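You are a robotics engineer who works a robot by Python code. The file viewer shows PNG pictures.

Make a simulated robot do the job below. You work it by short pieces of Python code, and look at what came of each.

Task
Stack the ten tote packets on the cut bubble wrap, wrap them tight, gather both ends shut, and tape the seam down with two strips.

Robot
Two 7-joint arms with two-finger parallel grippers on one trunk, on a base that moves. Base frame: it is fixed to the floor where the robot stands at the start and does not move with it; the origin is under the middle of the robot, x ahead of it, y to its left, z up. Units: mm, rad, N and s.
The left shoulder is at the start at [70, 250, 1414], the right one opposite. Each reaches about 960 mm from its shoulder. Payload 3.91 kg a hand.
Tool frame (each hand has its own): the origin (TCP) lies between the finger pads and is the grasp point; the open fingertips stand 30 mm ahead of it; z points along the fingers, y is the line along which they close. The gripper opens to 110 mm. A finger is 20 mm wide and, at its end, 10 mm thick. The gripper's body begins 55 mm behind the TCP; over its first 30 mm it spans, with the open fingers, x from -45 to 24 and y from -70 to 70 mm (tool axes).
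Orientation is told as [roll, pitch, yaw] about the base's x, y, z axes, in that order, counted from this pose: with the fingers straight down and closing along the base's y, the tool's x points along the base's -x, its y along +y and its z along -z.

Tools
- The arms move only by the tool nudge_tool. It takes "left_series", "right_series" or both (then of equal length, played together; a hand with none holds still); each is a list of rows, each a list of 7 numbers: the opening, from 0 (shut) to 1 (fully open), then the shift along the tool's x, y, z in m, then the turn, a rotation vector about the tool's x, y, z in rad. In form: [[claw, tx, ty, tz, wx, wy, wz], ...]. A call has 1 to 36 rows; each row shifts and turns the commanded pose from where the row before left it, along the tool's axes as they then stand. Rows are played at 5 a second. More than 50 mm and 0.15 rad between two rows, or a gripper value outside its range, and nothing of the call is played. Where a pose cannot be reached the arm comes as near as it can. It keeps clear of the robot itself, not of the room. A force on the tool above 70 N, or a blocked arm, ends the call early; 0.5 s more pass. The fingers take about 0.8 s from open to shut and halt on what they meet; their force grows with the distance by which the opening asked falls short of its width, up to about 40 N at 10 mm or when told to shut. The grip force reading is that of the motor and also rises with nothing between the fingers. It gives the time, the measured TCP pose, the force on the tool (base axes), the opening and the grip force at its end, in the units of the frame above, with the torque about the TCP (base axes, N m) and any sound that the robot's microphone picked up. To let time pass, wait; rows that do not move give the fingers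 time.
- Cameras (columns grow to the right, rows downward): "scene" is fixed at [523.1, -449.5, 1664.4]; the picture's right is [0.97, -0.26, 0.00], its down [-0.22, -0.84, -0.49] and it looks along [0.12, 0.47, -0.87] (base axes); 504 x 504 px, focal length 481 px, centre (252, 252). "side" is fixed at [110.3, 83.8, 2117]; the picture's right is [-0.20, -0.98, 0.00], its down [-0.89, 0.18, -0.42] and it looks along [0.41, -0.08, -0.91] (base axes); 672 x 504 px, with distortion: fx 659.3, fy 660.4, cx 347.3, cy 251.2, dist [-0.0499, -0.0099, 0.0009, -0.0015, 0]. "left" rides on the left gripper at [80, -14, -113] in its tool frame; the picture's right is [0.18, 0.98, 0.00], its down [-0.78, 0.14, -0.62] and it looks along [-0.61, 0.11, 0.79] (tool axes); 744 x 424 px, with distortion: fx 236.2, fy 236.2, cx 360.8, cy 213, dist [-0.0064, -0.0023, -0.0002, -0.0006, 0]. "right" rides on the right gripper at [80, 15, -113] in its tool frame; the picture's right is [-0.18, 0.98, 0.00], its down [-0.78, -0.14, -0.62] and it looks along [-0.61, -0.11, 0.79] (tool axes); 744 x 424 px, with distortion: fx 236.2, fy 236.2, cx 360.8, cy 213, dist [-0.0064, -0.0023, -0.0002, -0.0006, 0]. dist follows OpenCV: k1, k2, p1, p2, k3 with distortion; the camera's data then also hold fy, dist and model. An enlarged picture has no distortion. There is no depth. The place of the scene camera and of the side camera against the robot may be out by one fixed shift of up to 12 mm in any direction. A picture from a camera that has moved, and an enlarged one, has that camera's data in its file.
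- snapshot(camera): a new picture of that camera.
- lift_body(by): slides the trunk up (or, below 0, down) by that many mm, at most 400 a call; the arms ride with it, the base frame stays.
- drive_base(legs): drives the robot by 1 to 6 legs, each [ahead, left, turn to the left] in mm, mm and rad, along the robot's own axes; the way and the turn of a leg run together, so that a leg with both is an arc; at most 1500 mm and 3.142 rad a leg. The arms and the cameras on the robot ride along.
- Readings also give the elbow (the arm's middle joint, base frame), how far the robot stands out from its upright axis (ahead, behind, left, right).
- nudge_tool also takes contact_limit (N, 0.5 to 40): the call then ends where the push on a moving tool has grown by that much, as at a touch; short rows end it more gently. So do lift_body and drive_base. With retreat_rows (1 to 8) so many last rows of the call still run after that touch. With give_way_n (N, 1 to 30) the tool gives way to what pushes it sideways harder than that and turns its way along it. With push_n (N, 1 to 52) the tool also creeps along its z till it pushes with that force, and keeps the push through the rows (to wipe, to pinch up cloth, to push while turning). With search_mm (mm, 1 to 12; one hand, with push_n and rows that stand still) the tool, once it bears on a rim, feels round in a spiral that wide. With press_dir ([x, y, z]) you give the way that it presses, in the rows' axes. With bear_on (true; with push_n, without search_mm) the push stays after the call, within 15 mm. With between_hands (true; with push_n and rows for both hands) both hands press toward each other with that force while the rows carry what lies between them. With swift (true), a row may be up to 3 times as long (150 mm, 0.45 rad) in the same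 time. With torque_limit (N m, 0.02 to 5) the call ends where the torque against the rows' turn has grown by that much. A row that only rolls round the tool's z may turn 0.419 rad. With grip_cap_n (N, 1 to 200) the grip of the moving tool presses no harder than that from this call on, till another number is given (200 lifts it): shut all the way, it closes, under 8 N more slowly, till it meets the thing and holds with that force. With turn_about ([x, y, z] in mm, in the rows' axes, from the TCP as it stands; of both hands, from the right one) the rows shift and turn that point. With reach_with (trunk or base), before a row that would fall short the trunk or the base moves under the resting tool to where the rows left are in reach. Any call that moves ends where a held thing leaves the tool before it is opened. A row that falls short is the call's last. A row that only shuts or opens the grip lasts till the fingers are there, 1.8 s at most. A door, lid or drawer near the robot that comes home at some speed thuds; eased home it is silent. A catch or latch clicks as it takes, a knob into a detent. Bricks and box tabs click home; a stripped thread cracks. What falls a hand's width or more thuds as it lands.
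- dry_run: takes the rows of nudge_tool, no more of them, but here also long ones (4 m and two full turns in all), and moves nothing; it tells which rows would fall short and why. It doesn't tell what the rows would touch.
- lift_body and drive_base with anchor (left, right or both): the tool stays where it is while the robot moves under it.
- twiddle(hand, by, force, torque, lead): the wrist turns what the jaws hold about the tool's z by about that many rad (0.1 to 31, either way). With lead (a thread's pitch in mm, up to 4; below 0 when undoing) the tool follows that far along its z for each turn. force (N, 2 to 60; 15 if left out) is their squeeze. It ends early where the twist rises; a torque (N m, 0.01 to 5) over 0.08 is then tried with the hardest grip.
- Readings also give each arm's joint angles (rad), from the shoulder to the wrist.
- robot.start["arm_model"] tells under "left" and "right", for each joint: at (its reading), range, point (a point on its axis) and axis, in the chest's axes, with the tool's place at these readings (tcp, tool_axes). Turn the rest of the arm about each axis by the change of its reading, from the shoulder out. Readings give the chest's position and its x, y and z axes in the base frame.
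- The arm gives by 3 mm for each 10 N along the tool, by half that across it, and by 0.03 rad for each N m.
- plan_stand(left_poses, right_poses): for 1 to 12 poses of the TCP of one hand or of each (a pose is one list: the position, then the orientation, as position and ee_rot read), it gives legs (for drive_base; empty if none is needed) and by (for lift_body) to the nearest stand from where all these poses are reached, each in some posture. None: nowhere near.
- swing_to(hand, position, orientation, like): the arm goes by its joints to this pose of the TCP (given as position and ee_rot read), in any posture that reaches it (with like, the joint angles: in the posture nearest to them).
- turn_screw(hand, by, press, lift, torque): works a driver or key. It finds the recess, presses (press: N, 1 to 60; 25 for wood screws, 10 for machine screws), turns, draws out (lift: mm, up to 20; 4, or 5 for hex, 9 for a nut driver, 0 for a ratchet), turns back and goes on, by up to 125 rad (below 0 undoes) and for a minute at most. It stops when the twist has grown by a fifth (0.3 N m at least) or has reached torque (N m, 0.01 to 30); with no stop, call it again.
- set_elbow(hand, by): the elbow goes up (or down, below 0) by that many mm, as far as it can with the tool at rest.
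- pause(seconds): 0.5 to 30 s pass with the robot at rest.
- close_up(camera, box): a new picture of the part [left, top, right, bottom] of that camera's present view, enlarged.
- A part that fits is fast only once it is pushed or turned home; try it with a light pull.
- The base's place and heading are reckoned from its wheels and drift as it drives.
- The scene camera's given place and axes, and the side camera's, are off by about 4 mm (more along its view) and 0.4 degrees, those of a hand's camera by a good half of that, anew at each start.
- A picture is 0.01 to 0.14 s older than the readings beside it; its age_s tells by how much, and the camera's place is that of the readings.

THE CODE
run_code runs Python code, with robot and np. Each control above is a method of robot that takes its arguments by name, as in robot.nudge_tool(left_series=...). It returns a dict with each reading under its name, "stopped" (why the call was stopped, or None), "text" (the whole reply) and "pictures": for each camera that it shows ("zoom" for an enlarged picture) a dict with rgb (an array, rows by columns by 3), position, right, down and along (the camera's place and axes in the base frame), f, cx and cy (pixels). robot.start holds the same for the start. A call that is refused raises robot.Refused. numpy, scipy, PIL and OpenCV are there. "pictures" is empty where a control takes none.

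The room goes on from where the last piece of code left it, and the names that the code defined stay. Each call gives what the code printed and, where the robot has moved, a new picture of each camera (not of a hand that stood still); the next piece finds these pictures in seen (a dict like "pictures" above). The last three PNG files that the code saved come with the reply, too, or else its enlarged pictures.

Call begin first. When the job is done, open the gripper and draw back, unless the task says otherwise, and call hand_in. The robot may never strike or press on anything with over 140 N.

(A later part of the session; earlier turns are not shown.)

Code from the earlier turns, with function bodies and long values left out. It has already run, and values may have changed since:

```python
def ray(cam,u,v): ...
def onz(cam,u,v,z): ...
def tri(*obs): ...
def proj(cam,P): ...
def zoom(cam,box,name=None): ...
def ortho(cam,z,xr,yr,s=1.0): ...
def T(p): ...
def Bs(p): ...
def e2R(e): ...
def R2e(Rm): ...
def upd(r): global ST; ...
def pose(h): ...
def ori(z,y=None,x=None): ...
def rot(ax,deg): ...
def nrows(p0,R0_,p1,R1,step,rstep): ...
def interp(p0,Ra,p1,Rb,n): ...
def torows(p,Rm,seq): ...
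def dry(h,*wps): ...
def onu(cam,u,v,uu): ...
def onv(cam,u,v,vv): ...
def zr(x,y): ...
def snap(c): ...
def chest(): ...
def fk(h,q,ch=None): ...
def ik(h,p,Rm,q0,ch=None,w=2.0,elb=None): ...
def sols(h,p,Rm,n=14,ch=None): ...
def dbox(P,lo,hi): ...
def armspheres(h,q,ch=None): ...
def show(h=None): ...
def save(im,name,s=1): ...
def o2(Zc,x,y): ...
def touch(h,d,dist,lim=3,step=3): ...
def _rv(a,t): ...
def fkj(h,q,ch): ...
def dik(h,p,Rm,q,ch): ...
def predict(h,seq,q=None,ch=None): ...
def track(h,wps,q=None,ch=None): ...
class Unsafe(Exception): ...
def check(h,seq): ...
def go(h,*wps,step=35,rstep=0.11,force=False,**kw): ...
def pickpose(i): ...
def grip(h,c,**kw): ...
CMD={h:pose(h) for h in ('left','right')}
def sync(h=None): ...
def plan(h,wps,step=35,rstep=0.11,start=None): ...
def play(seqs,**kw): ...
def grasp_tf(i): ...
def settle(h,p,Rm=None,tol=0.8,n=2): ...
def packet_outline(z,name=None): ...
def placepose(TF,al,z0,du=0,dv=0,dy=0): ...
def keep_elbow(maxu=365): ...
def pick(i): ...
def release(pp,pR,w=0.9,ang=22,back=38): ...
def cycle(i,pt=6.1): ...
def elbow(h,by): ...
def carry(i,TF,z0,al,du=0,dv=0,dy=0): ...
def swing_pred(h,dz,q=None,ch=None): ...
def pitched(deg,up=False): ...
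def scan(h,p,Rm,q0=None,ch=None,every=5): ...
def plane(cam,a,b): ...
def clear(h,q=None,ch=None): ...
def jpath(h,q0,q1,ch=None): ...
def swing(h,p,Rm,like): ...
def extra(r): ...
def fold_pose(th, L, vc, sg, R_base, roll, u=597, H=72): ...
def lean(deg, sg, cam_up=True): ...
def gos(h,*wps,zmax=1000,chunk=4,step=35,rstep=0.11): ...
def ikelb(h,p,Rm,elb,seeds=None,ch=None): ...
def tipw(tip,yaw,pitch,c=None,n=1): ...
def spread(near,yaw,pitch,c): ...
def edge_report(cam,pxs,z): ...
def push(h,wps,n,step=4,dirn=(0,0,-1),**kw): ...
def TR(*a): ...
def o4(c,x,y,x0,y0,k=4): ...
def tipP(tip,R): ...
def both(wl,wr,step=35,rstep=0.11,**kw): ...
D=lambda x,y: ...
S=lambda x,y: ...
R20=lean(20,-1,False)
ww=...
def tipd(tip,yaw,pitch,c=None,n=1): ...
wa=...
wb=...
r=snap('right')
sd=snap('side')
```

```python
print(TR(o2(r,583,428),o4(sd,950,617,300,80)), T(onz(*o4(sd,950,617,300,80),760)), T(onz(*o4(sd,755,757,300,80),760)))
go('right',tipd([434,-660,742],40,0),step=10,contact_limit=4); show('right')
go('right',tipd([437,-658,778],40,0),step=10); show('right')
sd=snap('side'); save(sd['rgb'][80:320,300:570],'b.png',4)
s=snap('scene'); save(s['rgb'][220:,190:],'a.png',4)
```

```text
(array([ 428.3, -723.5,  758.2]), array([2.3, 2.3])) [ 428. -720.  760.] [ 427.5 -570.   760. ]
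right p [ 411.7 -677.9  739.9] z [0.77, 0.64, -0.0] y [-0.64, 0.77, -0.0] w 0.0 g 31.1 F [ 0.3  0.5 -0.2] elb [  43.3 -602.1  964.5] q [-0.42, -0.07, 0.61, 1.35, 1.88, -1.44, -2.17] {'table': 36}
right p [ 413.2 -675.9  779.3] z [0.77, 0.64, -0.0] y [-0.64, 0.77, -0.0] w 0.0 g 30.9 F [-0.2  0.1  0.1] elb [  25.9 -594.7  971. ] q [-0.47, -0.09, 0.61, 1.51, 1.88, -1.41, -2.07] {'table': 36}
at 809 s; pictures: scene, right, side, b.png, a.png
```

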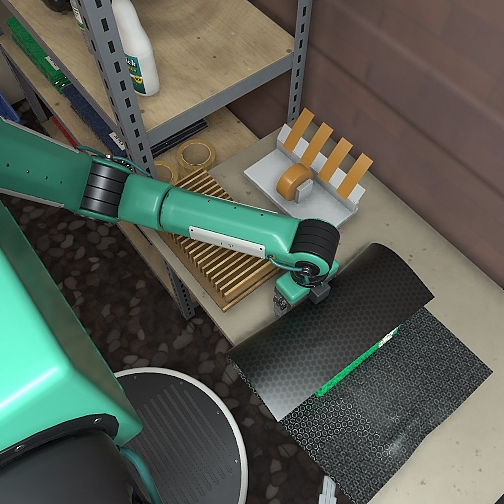

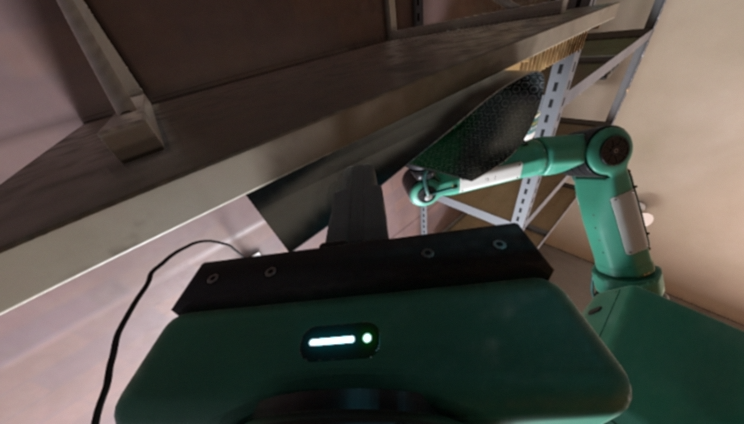

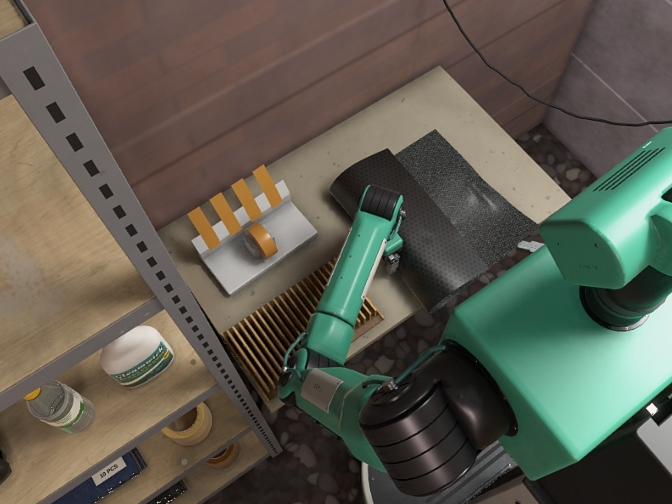

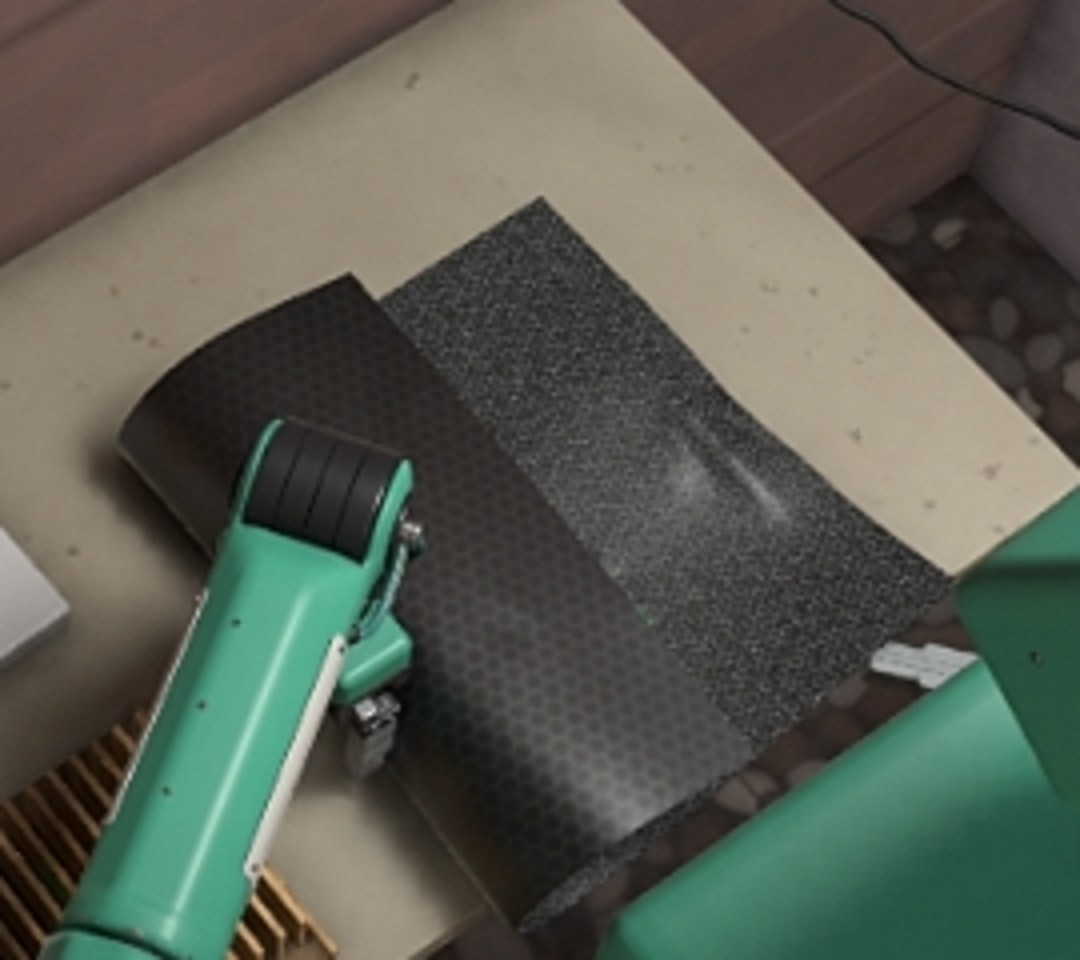

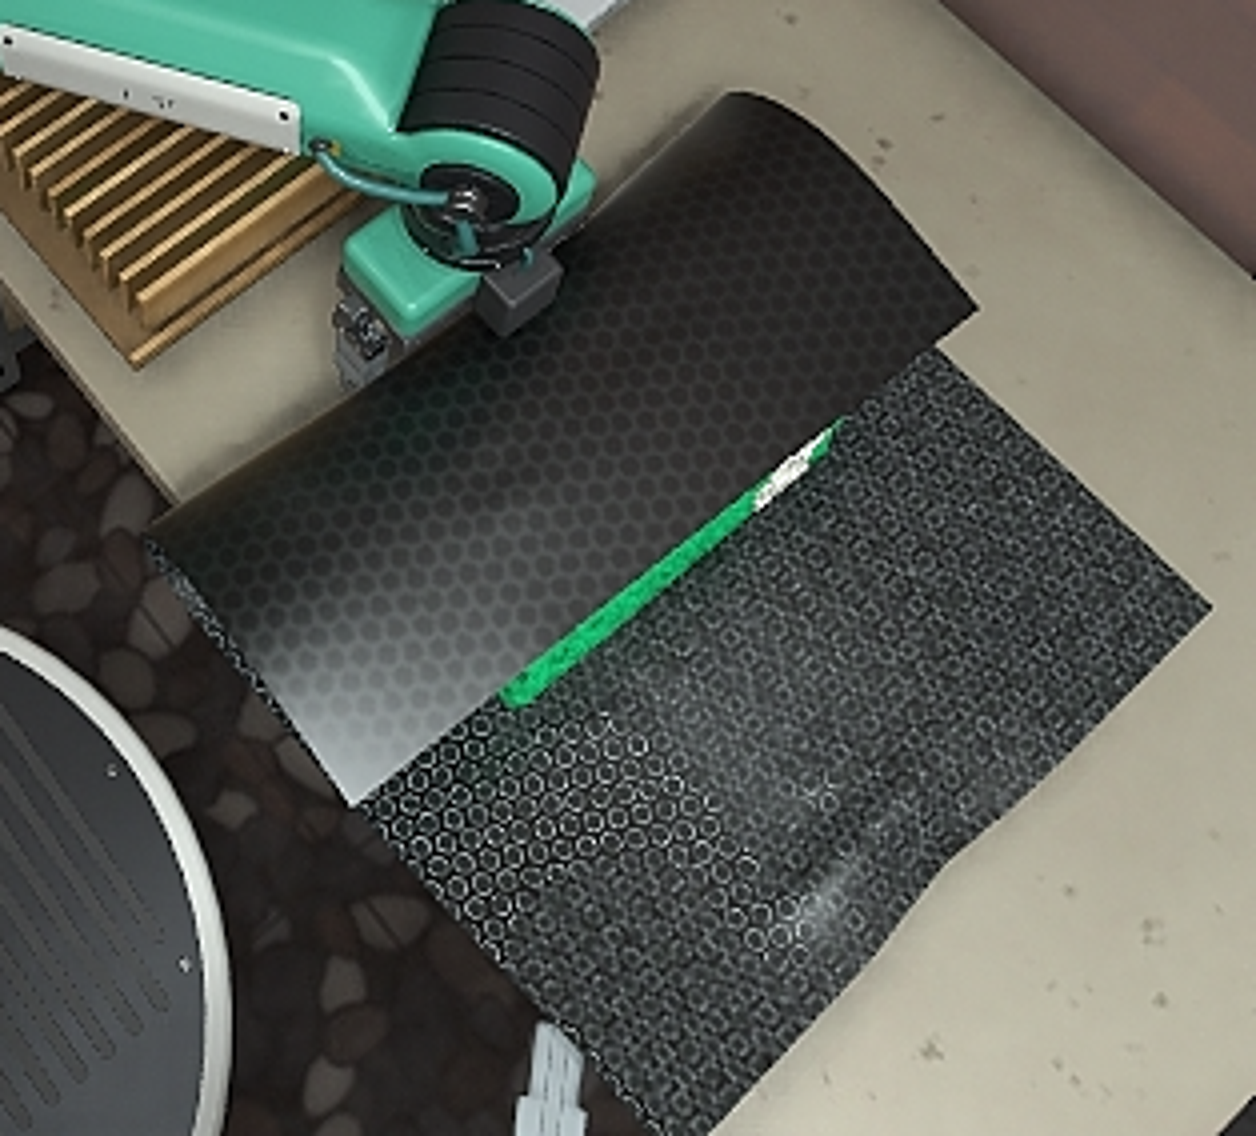

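```python
go('right',tipd([458,-650,779],40,4),tipd([475,-640,788],44,20),step=8); show('right')
s=snap('scene'); save(s['rgb'][220:,190:],'a.png',4)
go('right',tipd([500,-622,797],52,30),tipd([555,-608,804],66,35),step=10); show('right')
s=snap('scene'); save(s['rgb'][220:,190:],'b.png',4)
```

```text
right p [ 454.7 -660.1  798.3] z [0.67, 0.65, -0.35] y [-0.69, 0.72, 0.01] w 0.0 g 30.9 F [ 0.8 -0.6 -0.3] elb [  17.7 -611.8  979.9] q [-0.5, -0.03, 0.48, 1.78, 1.49, -1.2, -1.71] {'table': 38}
right p [ 544.8 -632.1  821.8] z [0.33, 0.75, -0.57] y [-0.91, 0.41, 0.01] w 0.0 g 30.7 F [ 0.1 -0.1 -0.3] elb [ 119.4 -699.3  948.9] q [-0.24, 0.19, 0.24, 1.76, 1.18, -1.39, -1.44] {'cable': 117, 'table': 33}
at 814 s; pictures: scene, right, side, a.png, b.png
```

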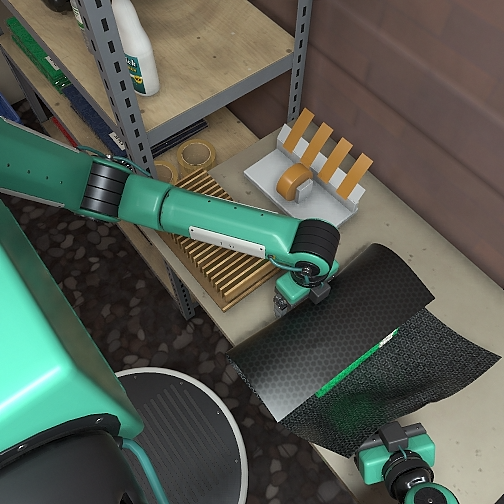

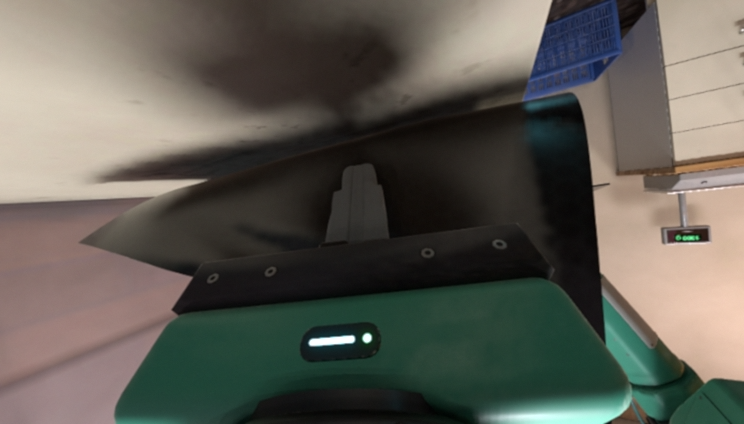

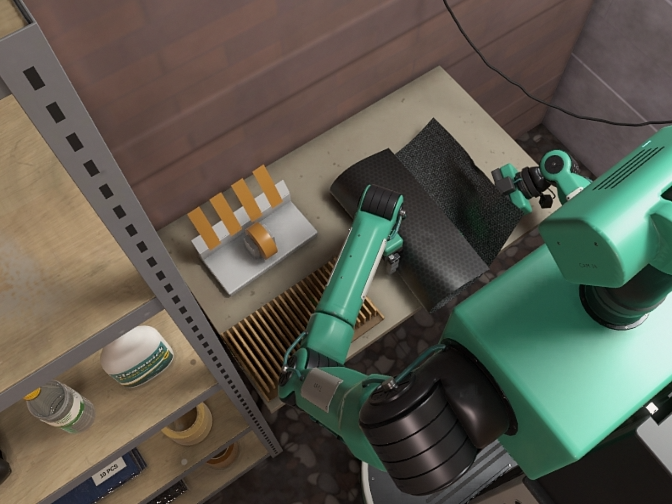

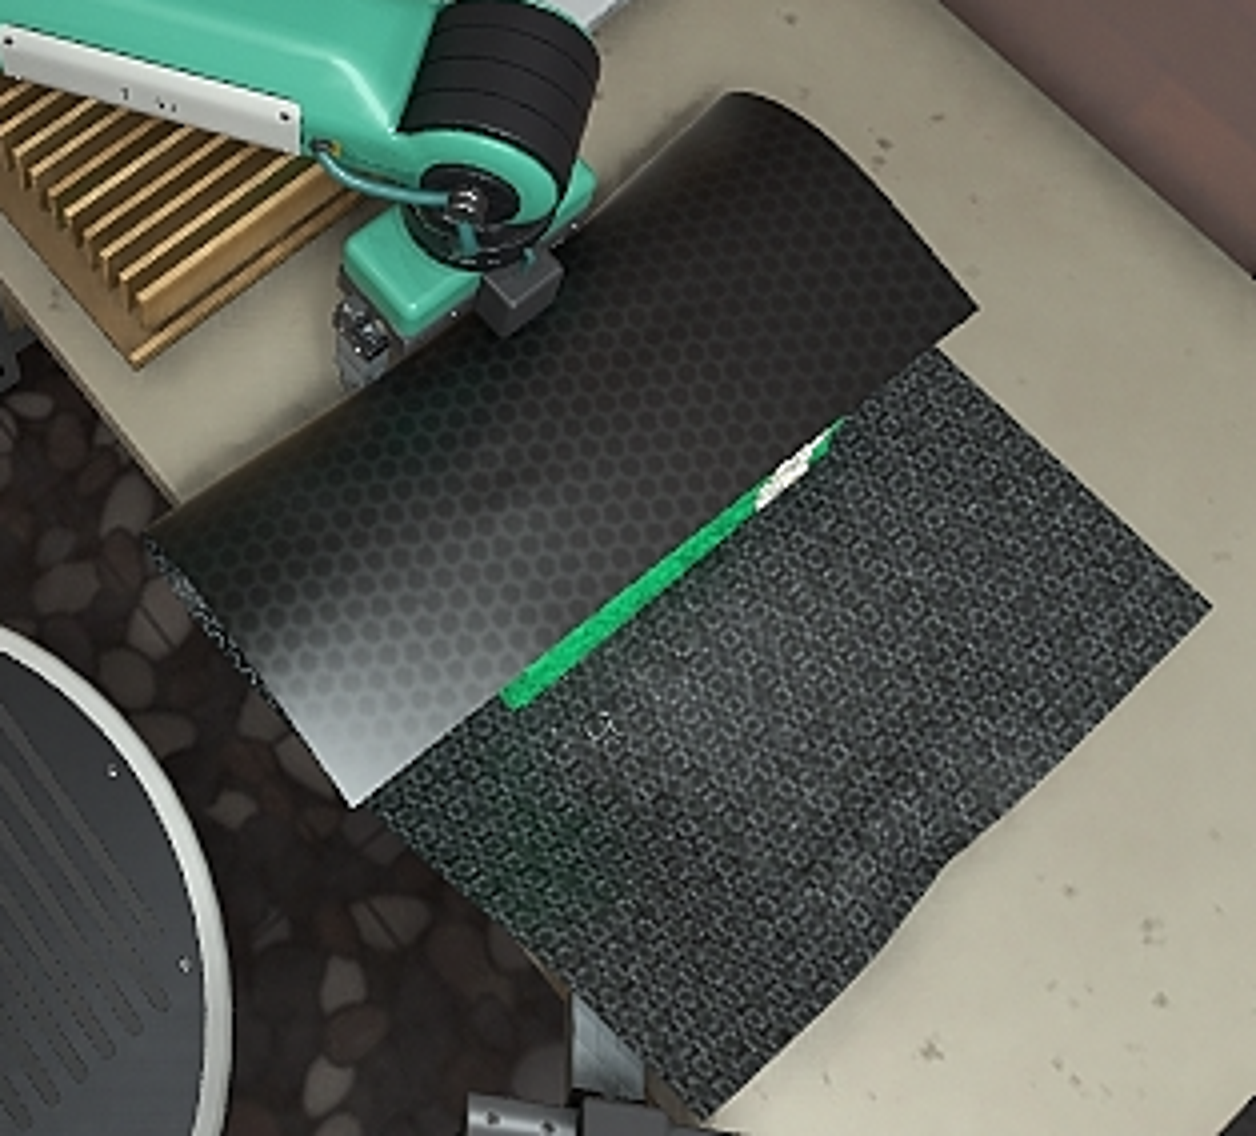

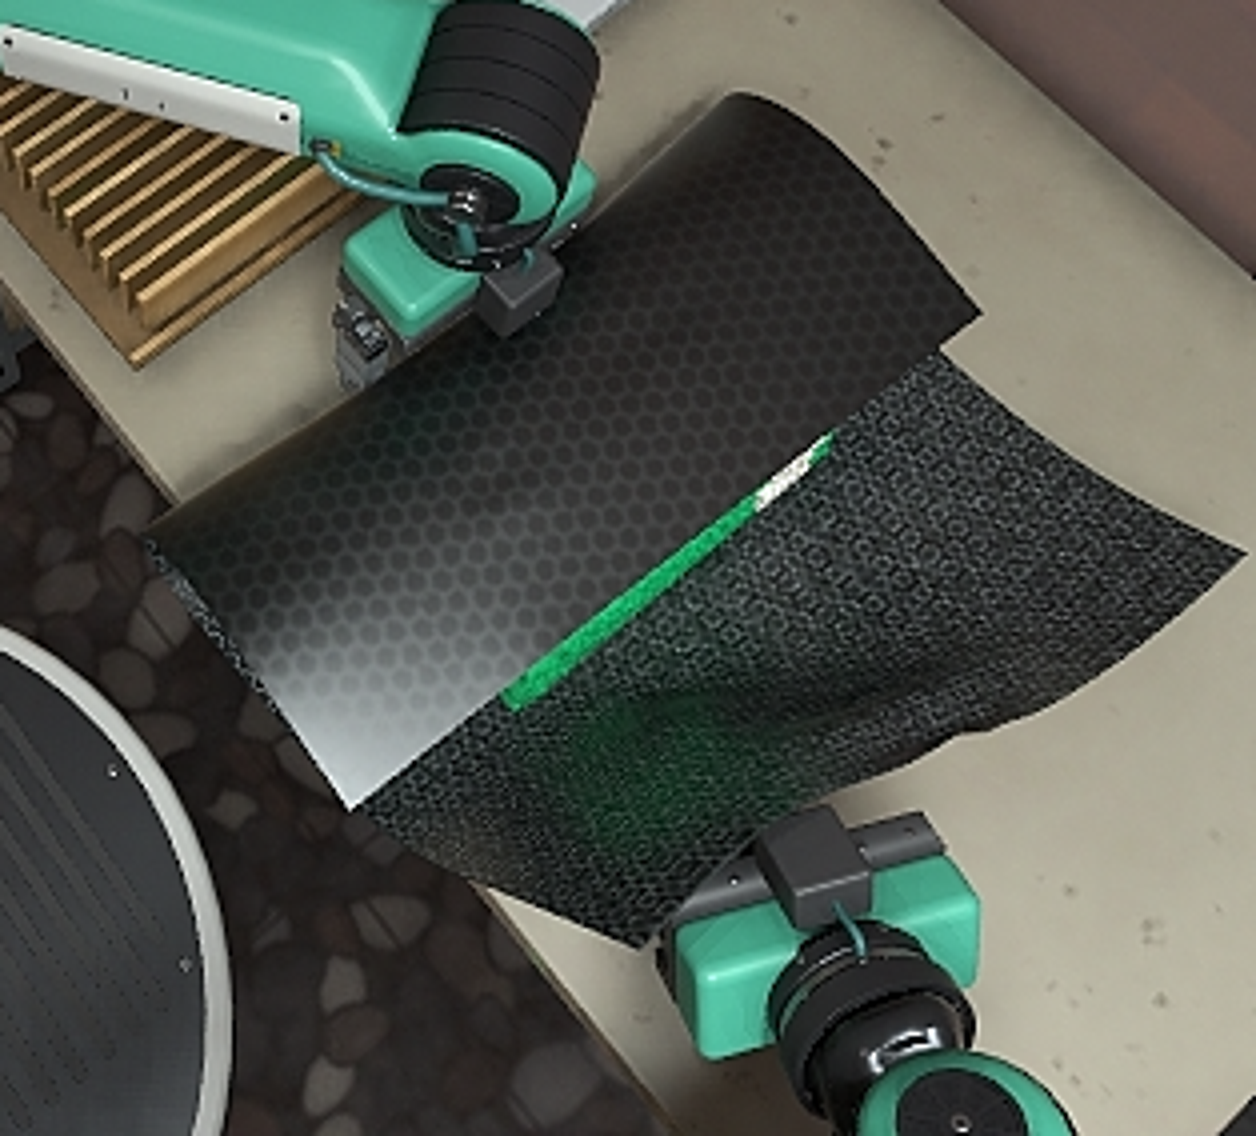

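```python
go('right',tipd([606,-602,802],90,35),step=10); show('right')
grip('right',0.9)
s=snap('scene'); save(s['rgb'][220:,190:],'a.png',4)
go('right',tipd([606,-568,798],90,35),step=5,contact_limit=5); show('right'); show('left')
s=snap('scene'); save(s['rgb'][220:,190:],'b.png',4)
sd=snap('side'); save(sd['rgb'][80:320,300:570],'c.png',4)
```

```text
right p [ 607.4 -626.2  818.5] z [-0.0, 0.82, -0.58] y [-1.0, -0.0, 0.0] w 0.0 g 30.9 F [-0.1 -0.3 -0.7] elb [ 238.8 -742.8  960.8] q [0.06, 0.32, 0.05, 1.46, 1.27, -1.62, -1.64] {'cable': 52, 'table': 31}
right p [ 603.1 -592.6  813.5] z [-0.0, 0.82, -0.58] y [-1.0, -0.0, 0.0] w 98.3 g 0.0 F [ 0.4 -0.8 -0.7] elb [ 234.2 -729.1  953.6] q [0.05, 0.28, 0.01, 1.49, 1.23, -1.58, -1.61] {'cable': 86, 'table': 28}
left p [ 606.5 -390.5  794.9] z [0.0, 0.0, -1.0] y [1.0, -0.0, 0.0] w 99.1 g 0.0 F [ 0.3 -0.3  0. ] elb [392.4 -84.6 991.4] q [0.5, 0.12, -1.04, 1.45, -2.66, 1.61, 2.56] {'shelf': 75, 'table': 86}
at 820 s; pictures: scene, right, side, a.png, b.png, c.png
```

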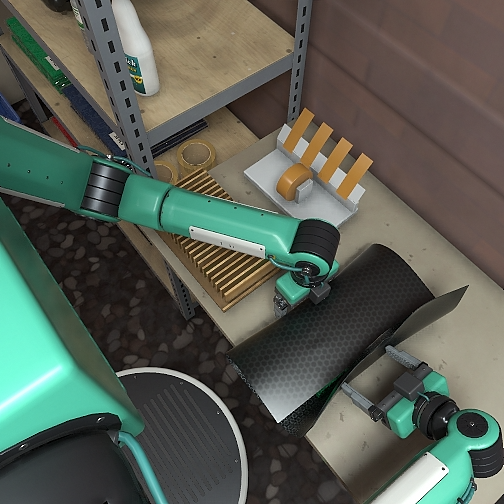

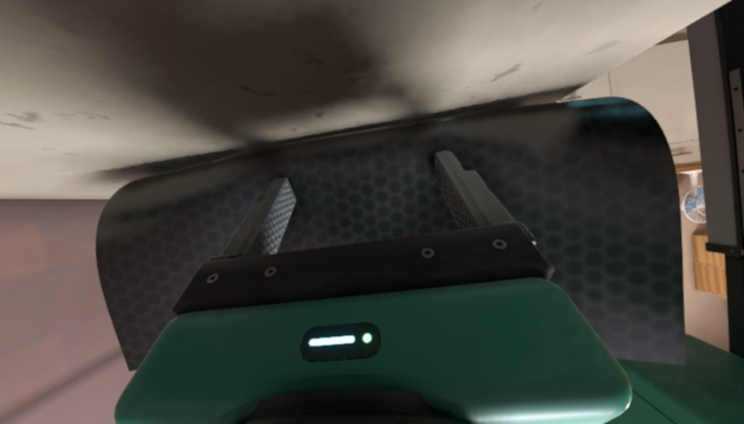

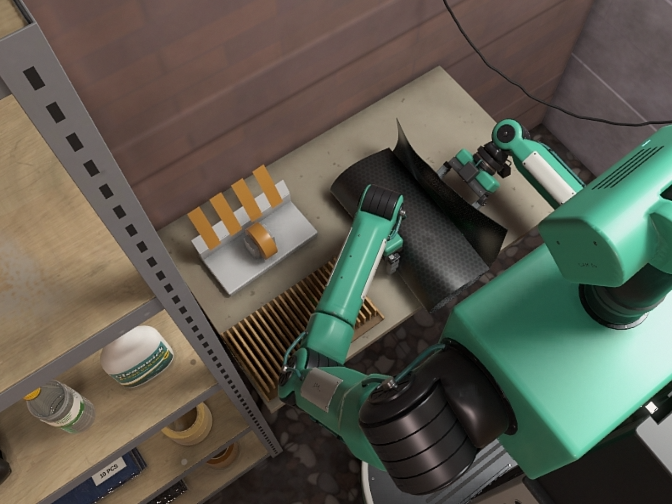

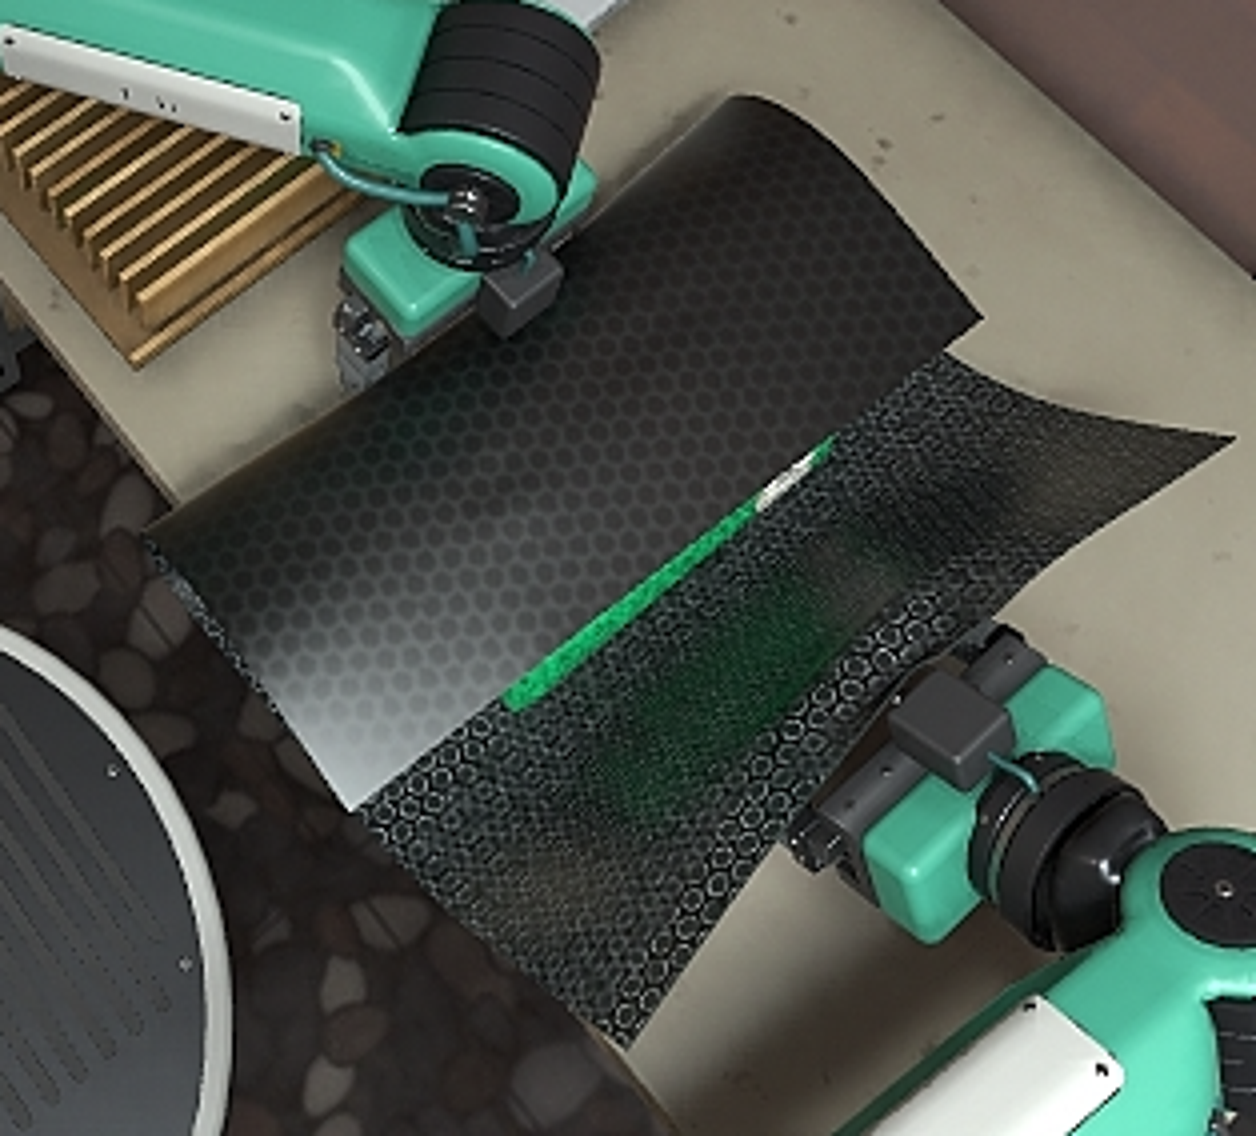

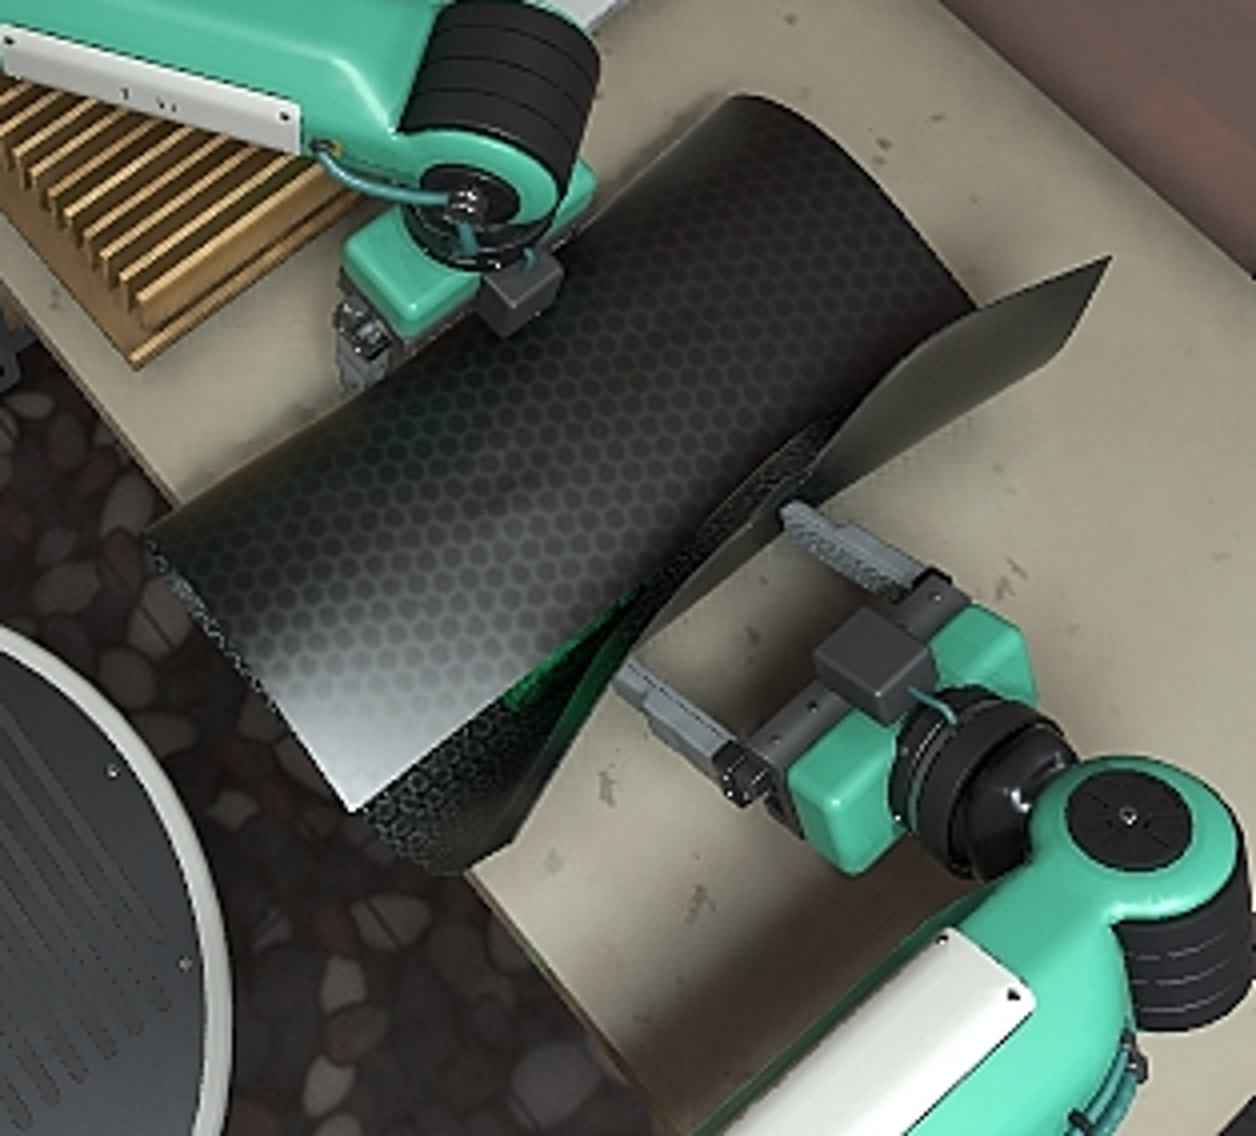

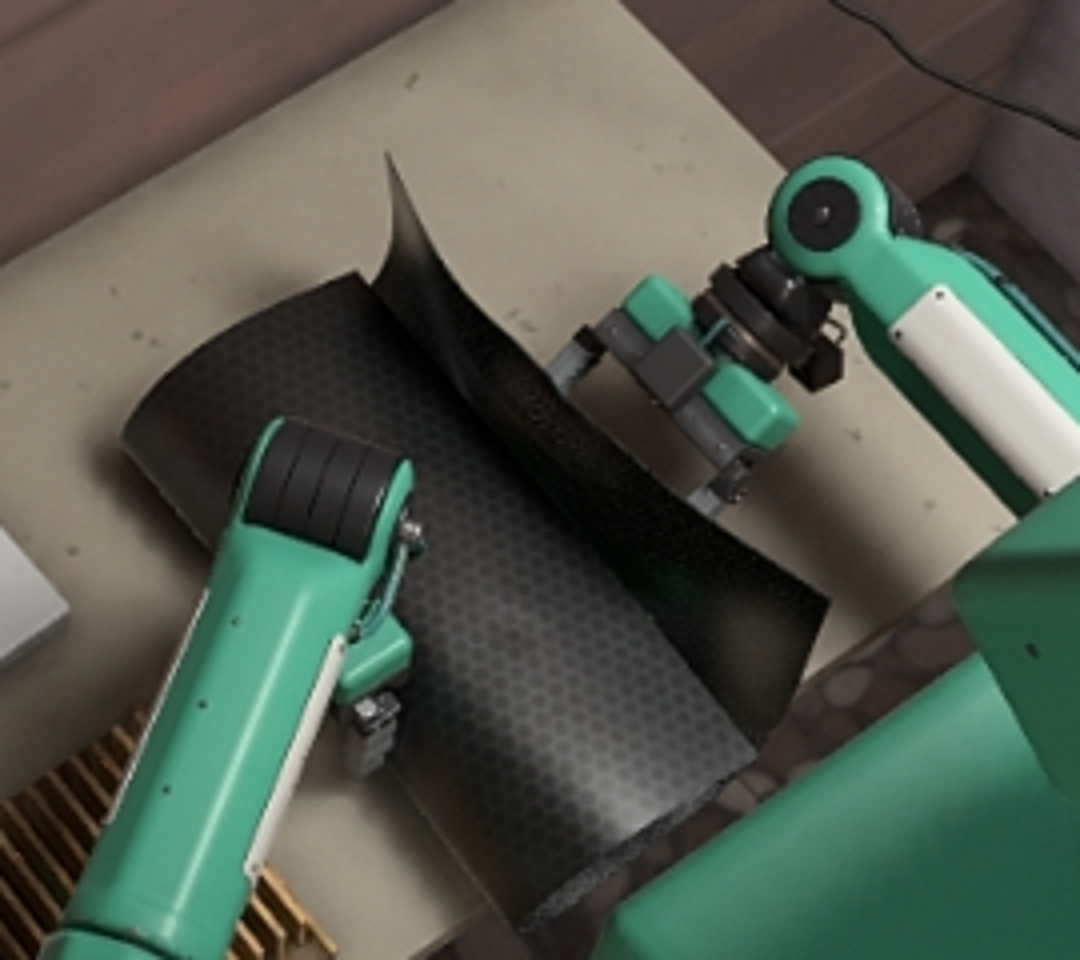

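```python
go('right',tipd([607,-564,815],90,35),tipd([607,-562,840],90,35),step=5,contact_limit=6); show('right'); show('left')
s=snap('scene'); save(s['rgb'][220:,190:],'a.png',4)
go('right',tipd([607,-552,856],90,35),tipd([607,-530,860],90,35),step=5,contact_limit=6); show('right'); show('left')
s=snap('scene'); save(s['rgb'][220:,190:],'b.png',4)
sd=snap('side'); save(sd['rgb'][80:320,300:570],'c.png',4)
```

```text
right p [ 606.7 -587.7  856.9] z [0.0, 0.82, -0.57] y [-1.0, 0.0, -0.01] w 98.3 g 0.2 F [-0.1  0.3  0.4] elb [ 233.9 -731.2  950.9] q [0.05, 0.28, 0.03, 1.6, 1.24, -1.63, -1.52] {'cable': 99, 'table': 68}
left p [ 606.6 -390.5  794.8] z [-0.0, 0.0, -1.0] y [1.0, -0.0, -0.0] w 99.1 g 0.1 F [0.4 0.1 0.1] elb [392.4 -84.6 991.4] q [0.5, 0.12, -1.04, 1.45, -2.66, 1.61, 2.56] {'shelf': 75, 'table': 86}
right p [ 608.5 -553.5  877.3] z [0.01, 0.82, -0.57] y [-1.0, 0.0, -0.01] w 98.3 g 0.1 F [-0.4 -0.7 -0.3] elb [ 235.4 -715.4  953. ] q [0.06, 0.25, -0.01, 1.67, 1.22, -1.62, -1.43] {'table': 90}
left p [ 606.6 -390.4  794.9] z [-0.0, -0.0, -1.0] y [1.0, -0.0, -0.0] w 99.1 g 0.0 F [0.1 0.3 0.3] elb [392.4 -84.6 991.4] q [0.5, 0.12, -1.04, 1.45, -2.66, 1.61, 2.56] {'shelf': 75, 'table': 85}
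at 826 s; pictures: scene, right, side, a.png, b.png, c.png
```

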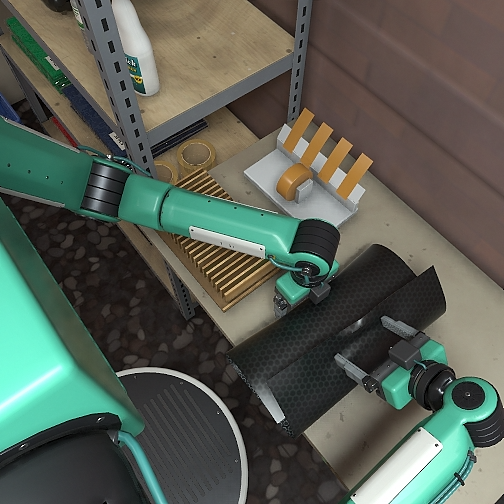

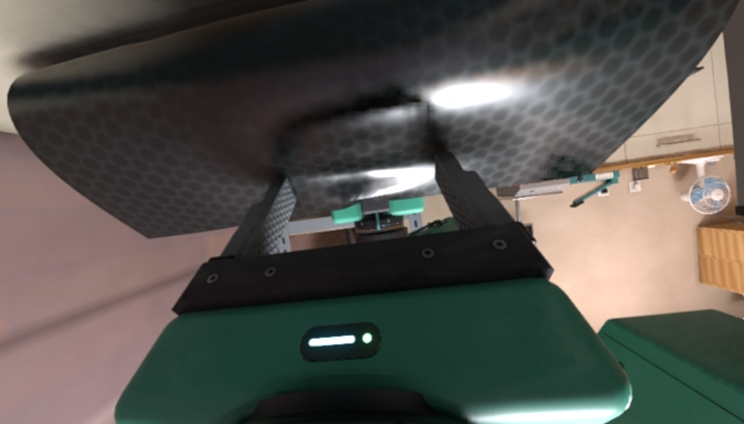

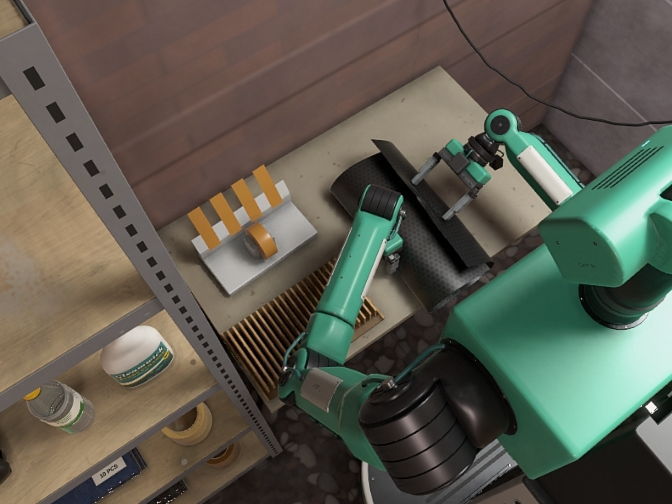

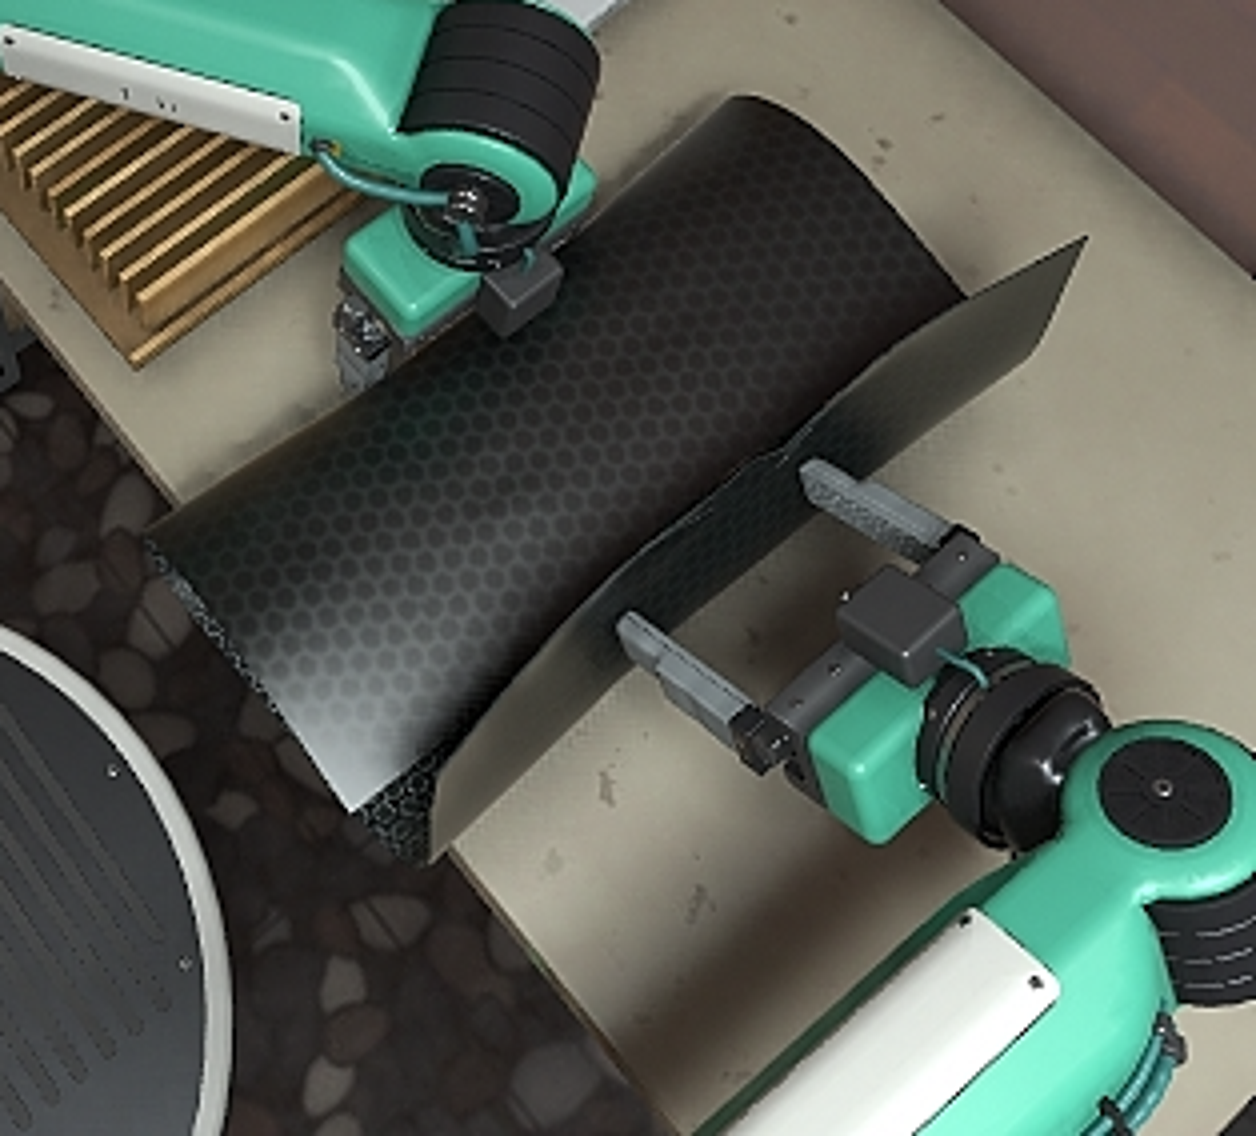

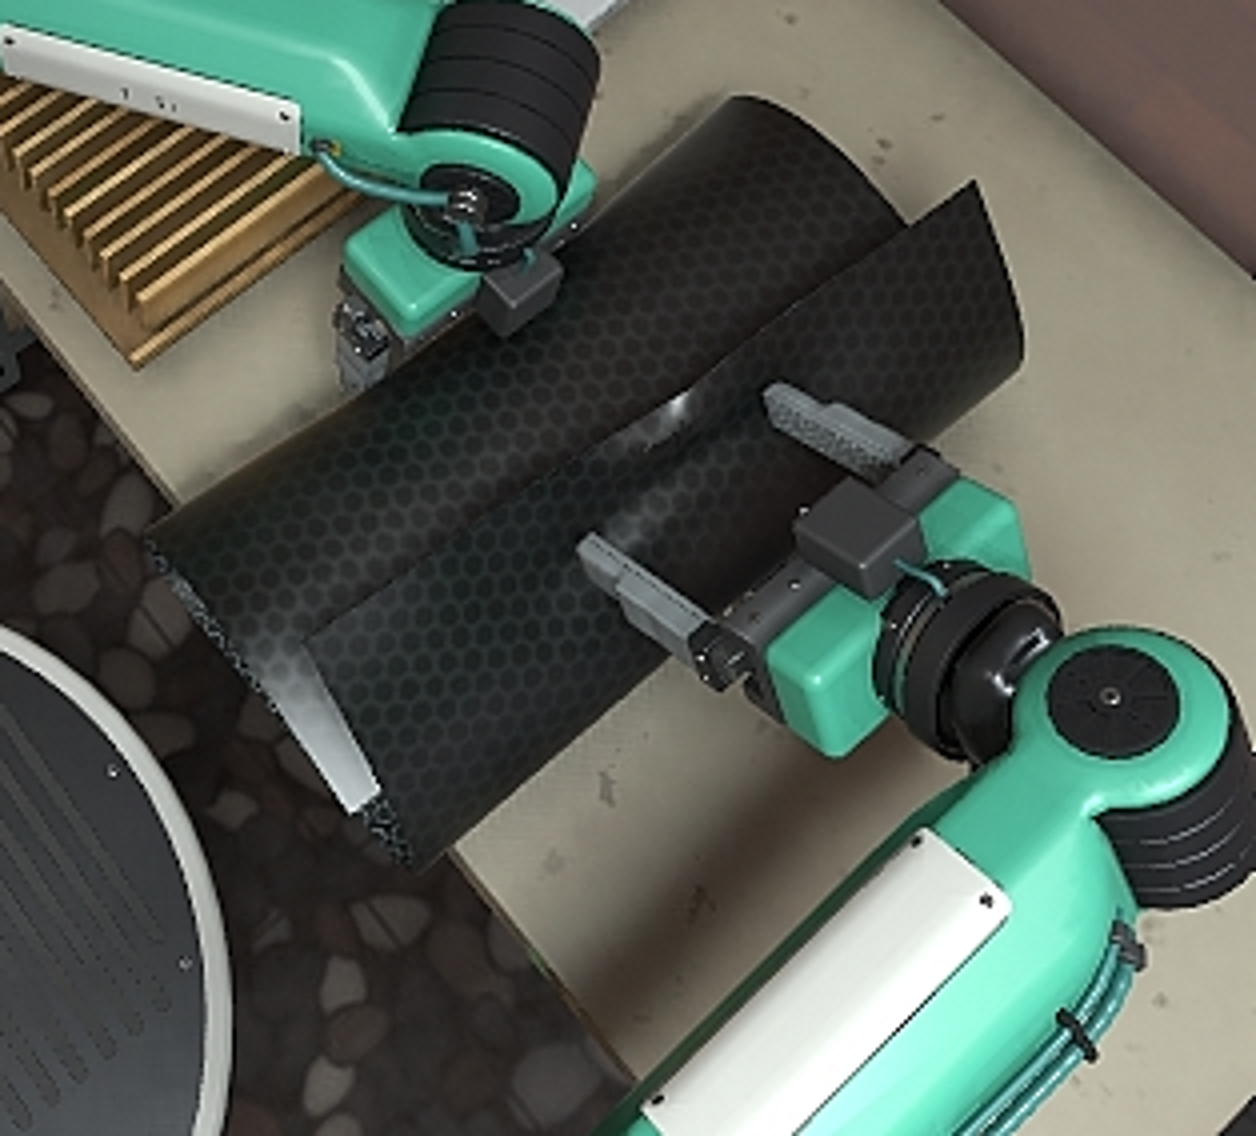

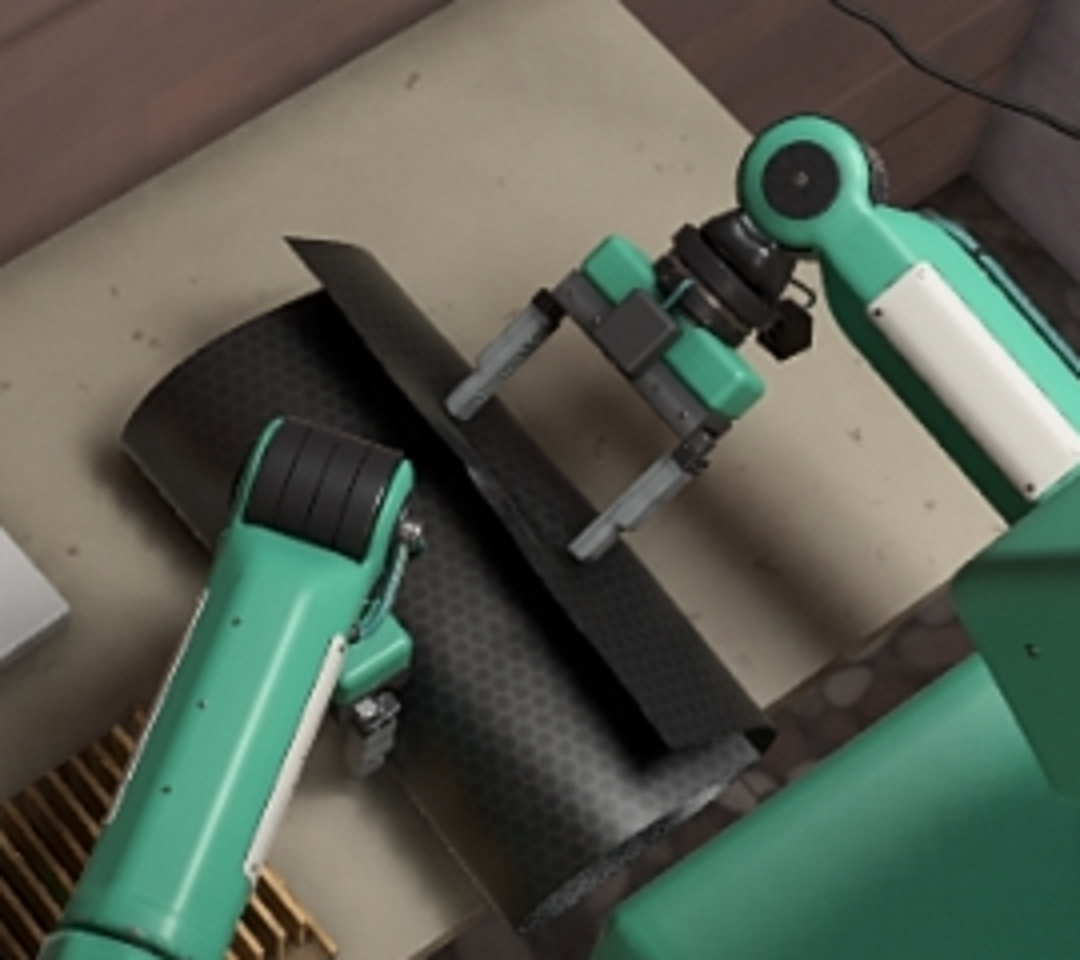

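```python
go('right',tipd([607,-518,855],90,45),step=4,contact_limit=5); show('right')
touch('right',(0,0.3,-1),11,lim=2.5,step=1.5); show('right'); show('left')
print('tip',pose('right')[0]+30*pose('right')[1][:,2])
s=snap('scene'); save(s['rgb'][220:,190:],'b.png',4)
sd=snap('side'); save(sd['rgb'][80:320,300:570],'c.png',4)
```

```text
right p [ 608.  -539.3  877.2] z [-0.0, 0.71, -0.71] y [-1.0, 0.0, 0.0] w 98.3 g 0.0 F [ 0.2 -1.3  1. ] elb [ 242.2 -719.1  952. ] q [0.08, 0.26, -0.1, 1.75, 1.05, -1.63, -1.32] {'table': 115}
right p [ 606.9 -535.4  867.1] z [-0.0, 0.71, -0.71] y [-1.0, 0.0, 0.0] w 98.3 g 0.2 F [0.3 0.5 1.1] elb [ 244.3 -716.2  953.7] q [0.07, 0.25, -0.1, 1.72, 1.04, -1.61, -1.33] {'table': 106}
left p [ 606.5 -390.3  794.9] z [-0.0, -0.0, -1.0] y [1.0, -0.0, -0.0] w 99.1 g 0.0 F [-0.2  0.1 -0.4] elb [392.4 -84.6 991.4] q [0.5, 0.12, -1.04, 1.45, -2.66, 1.61, 2.56] {'shelf': 75, 'table': 86}
tip [ 606.8 -514.2  845.9]
at 830 s; pictures: scene, right, side, b.png, c.png
```

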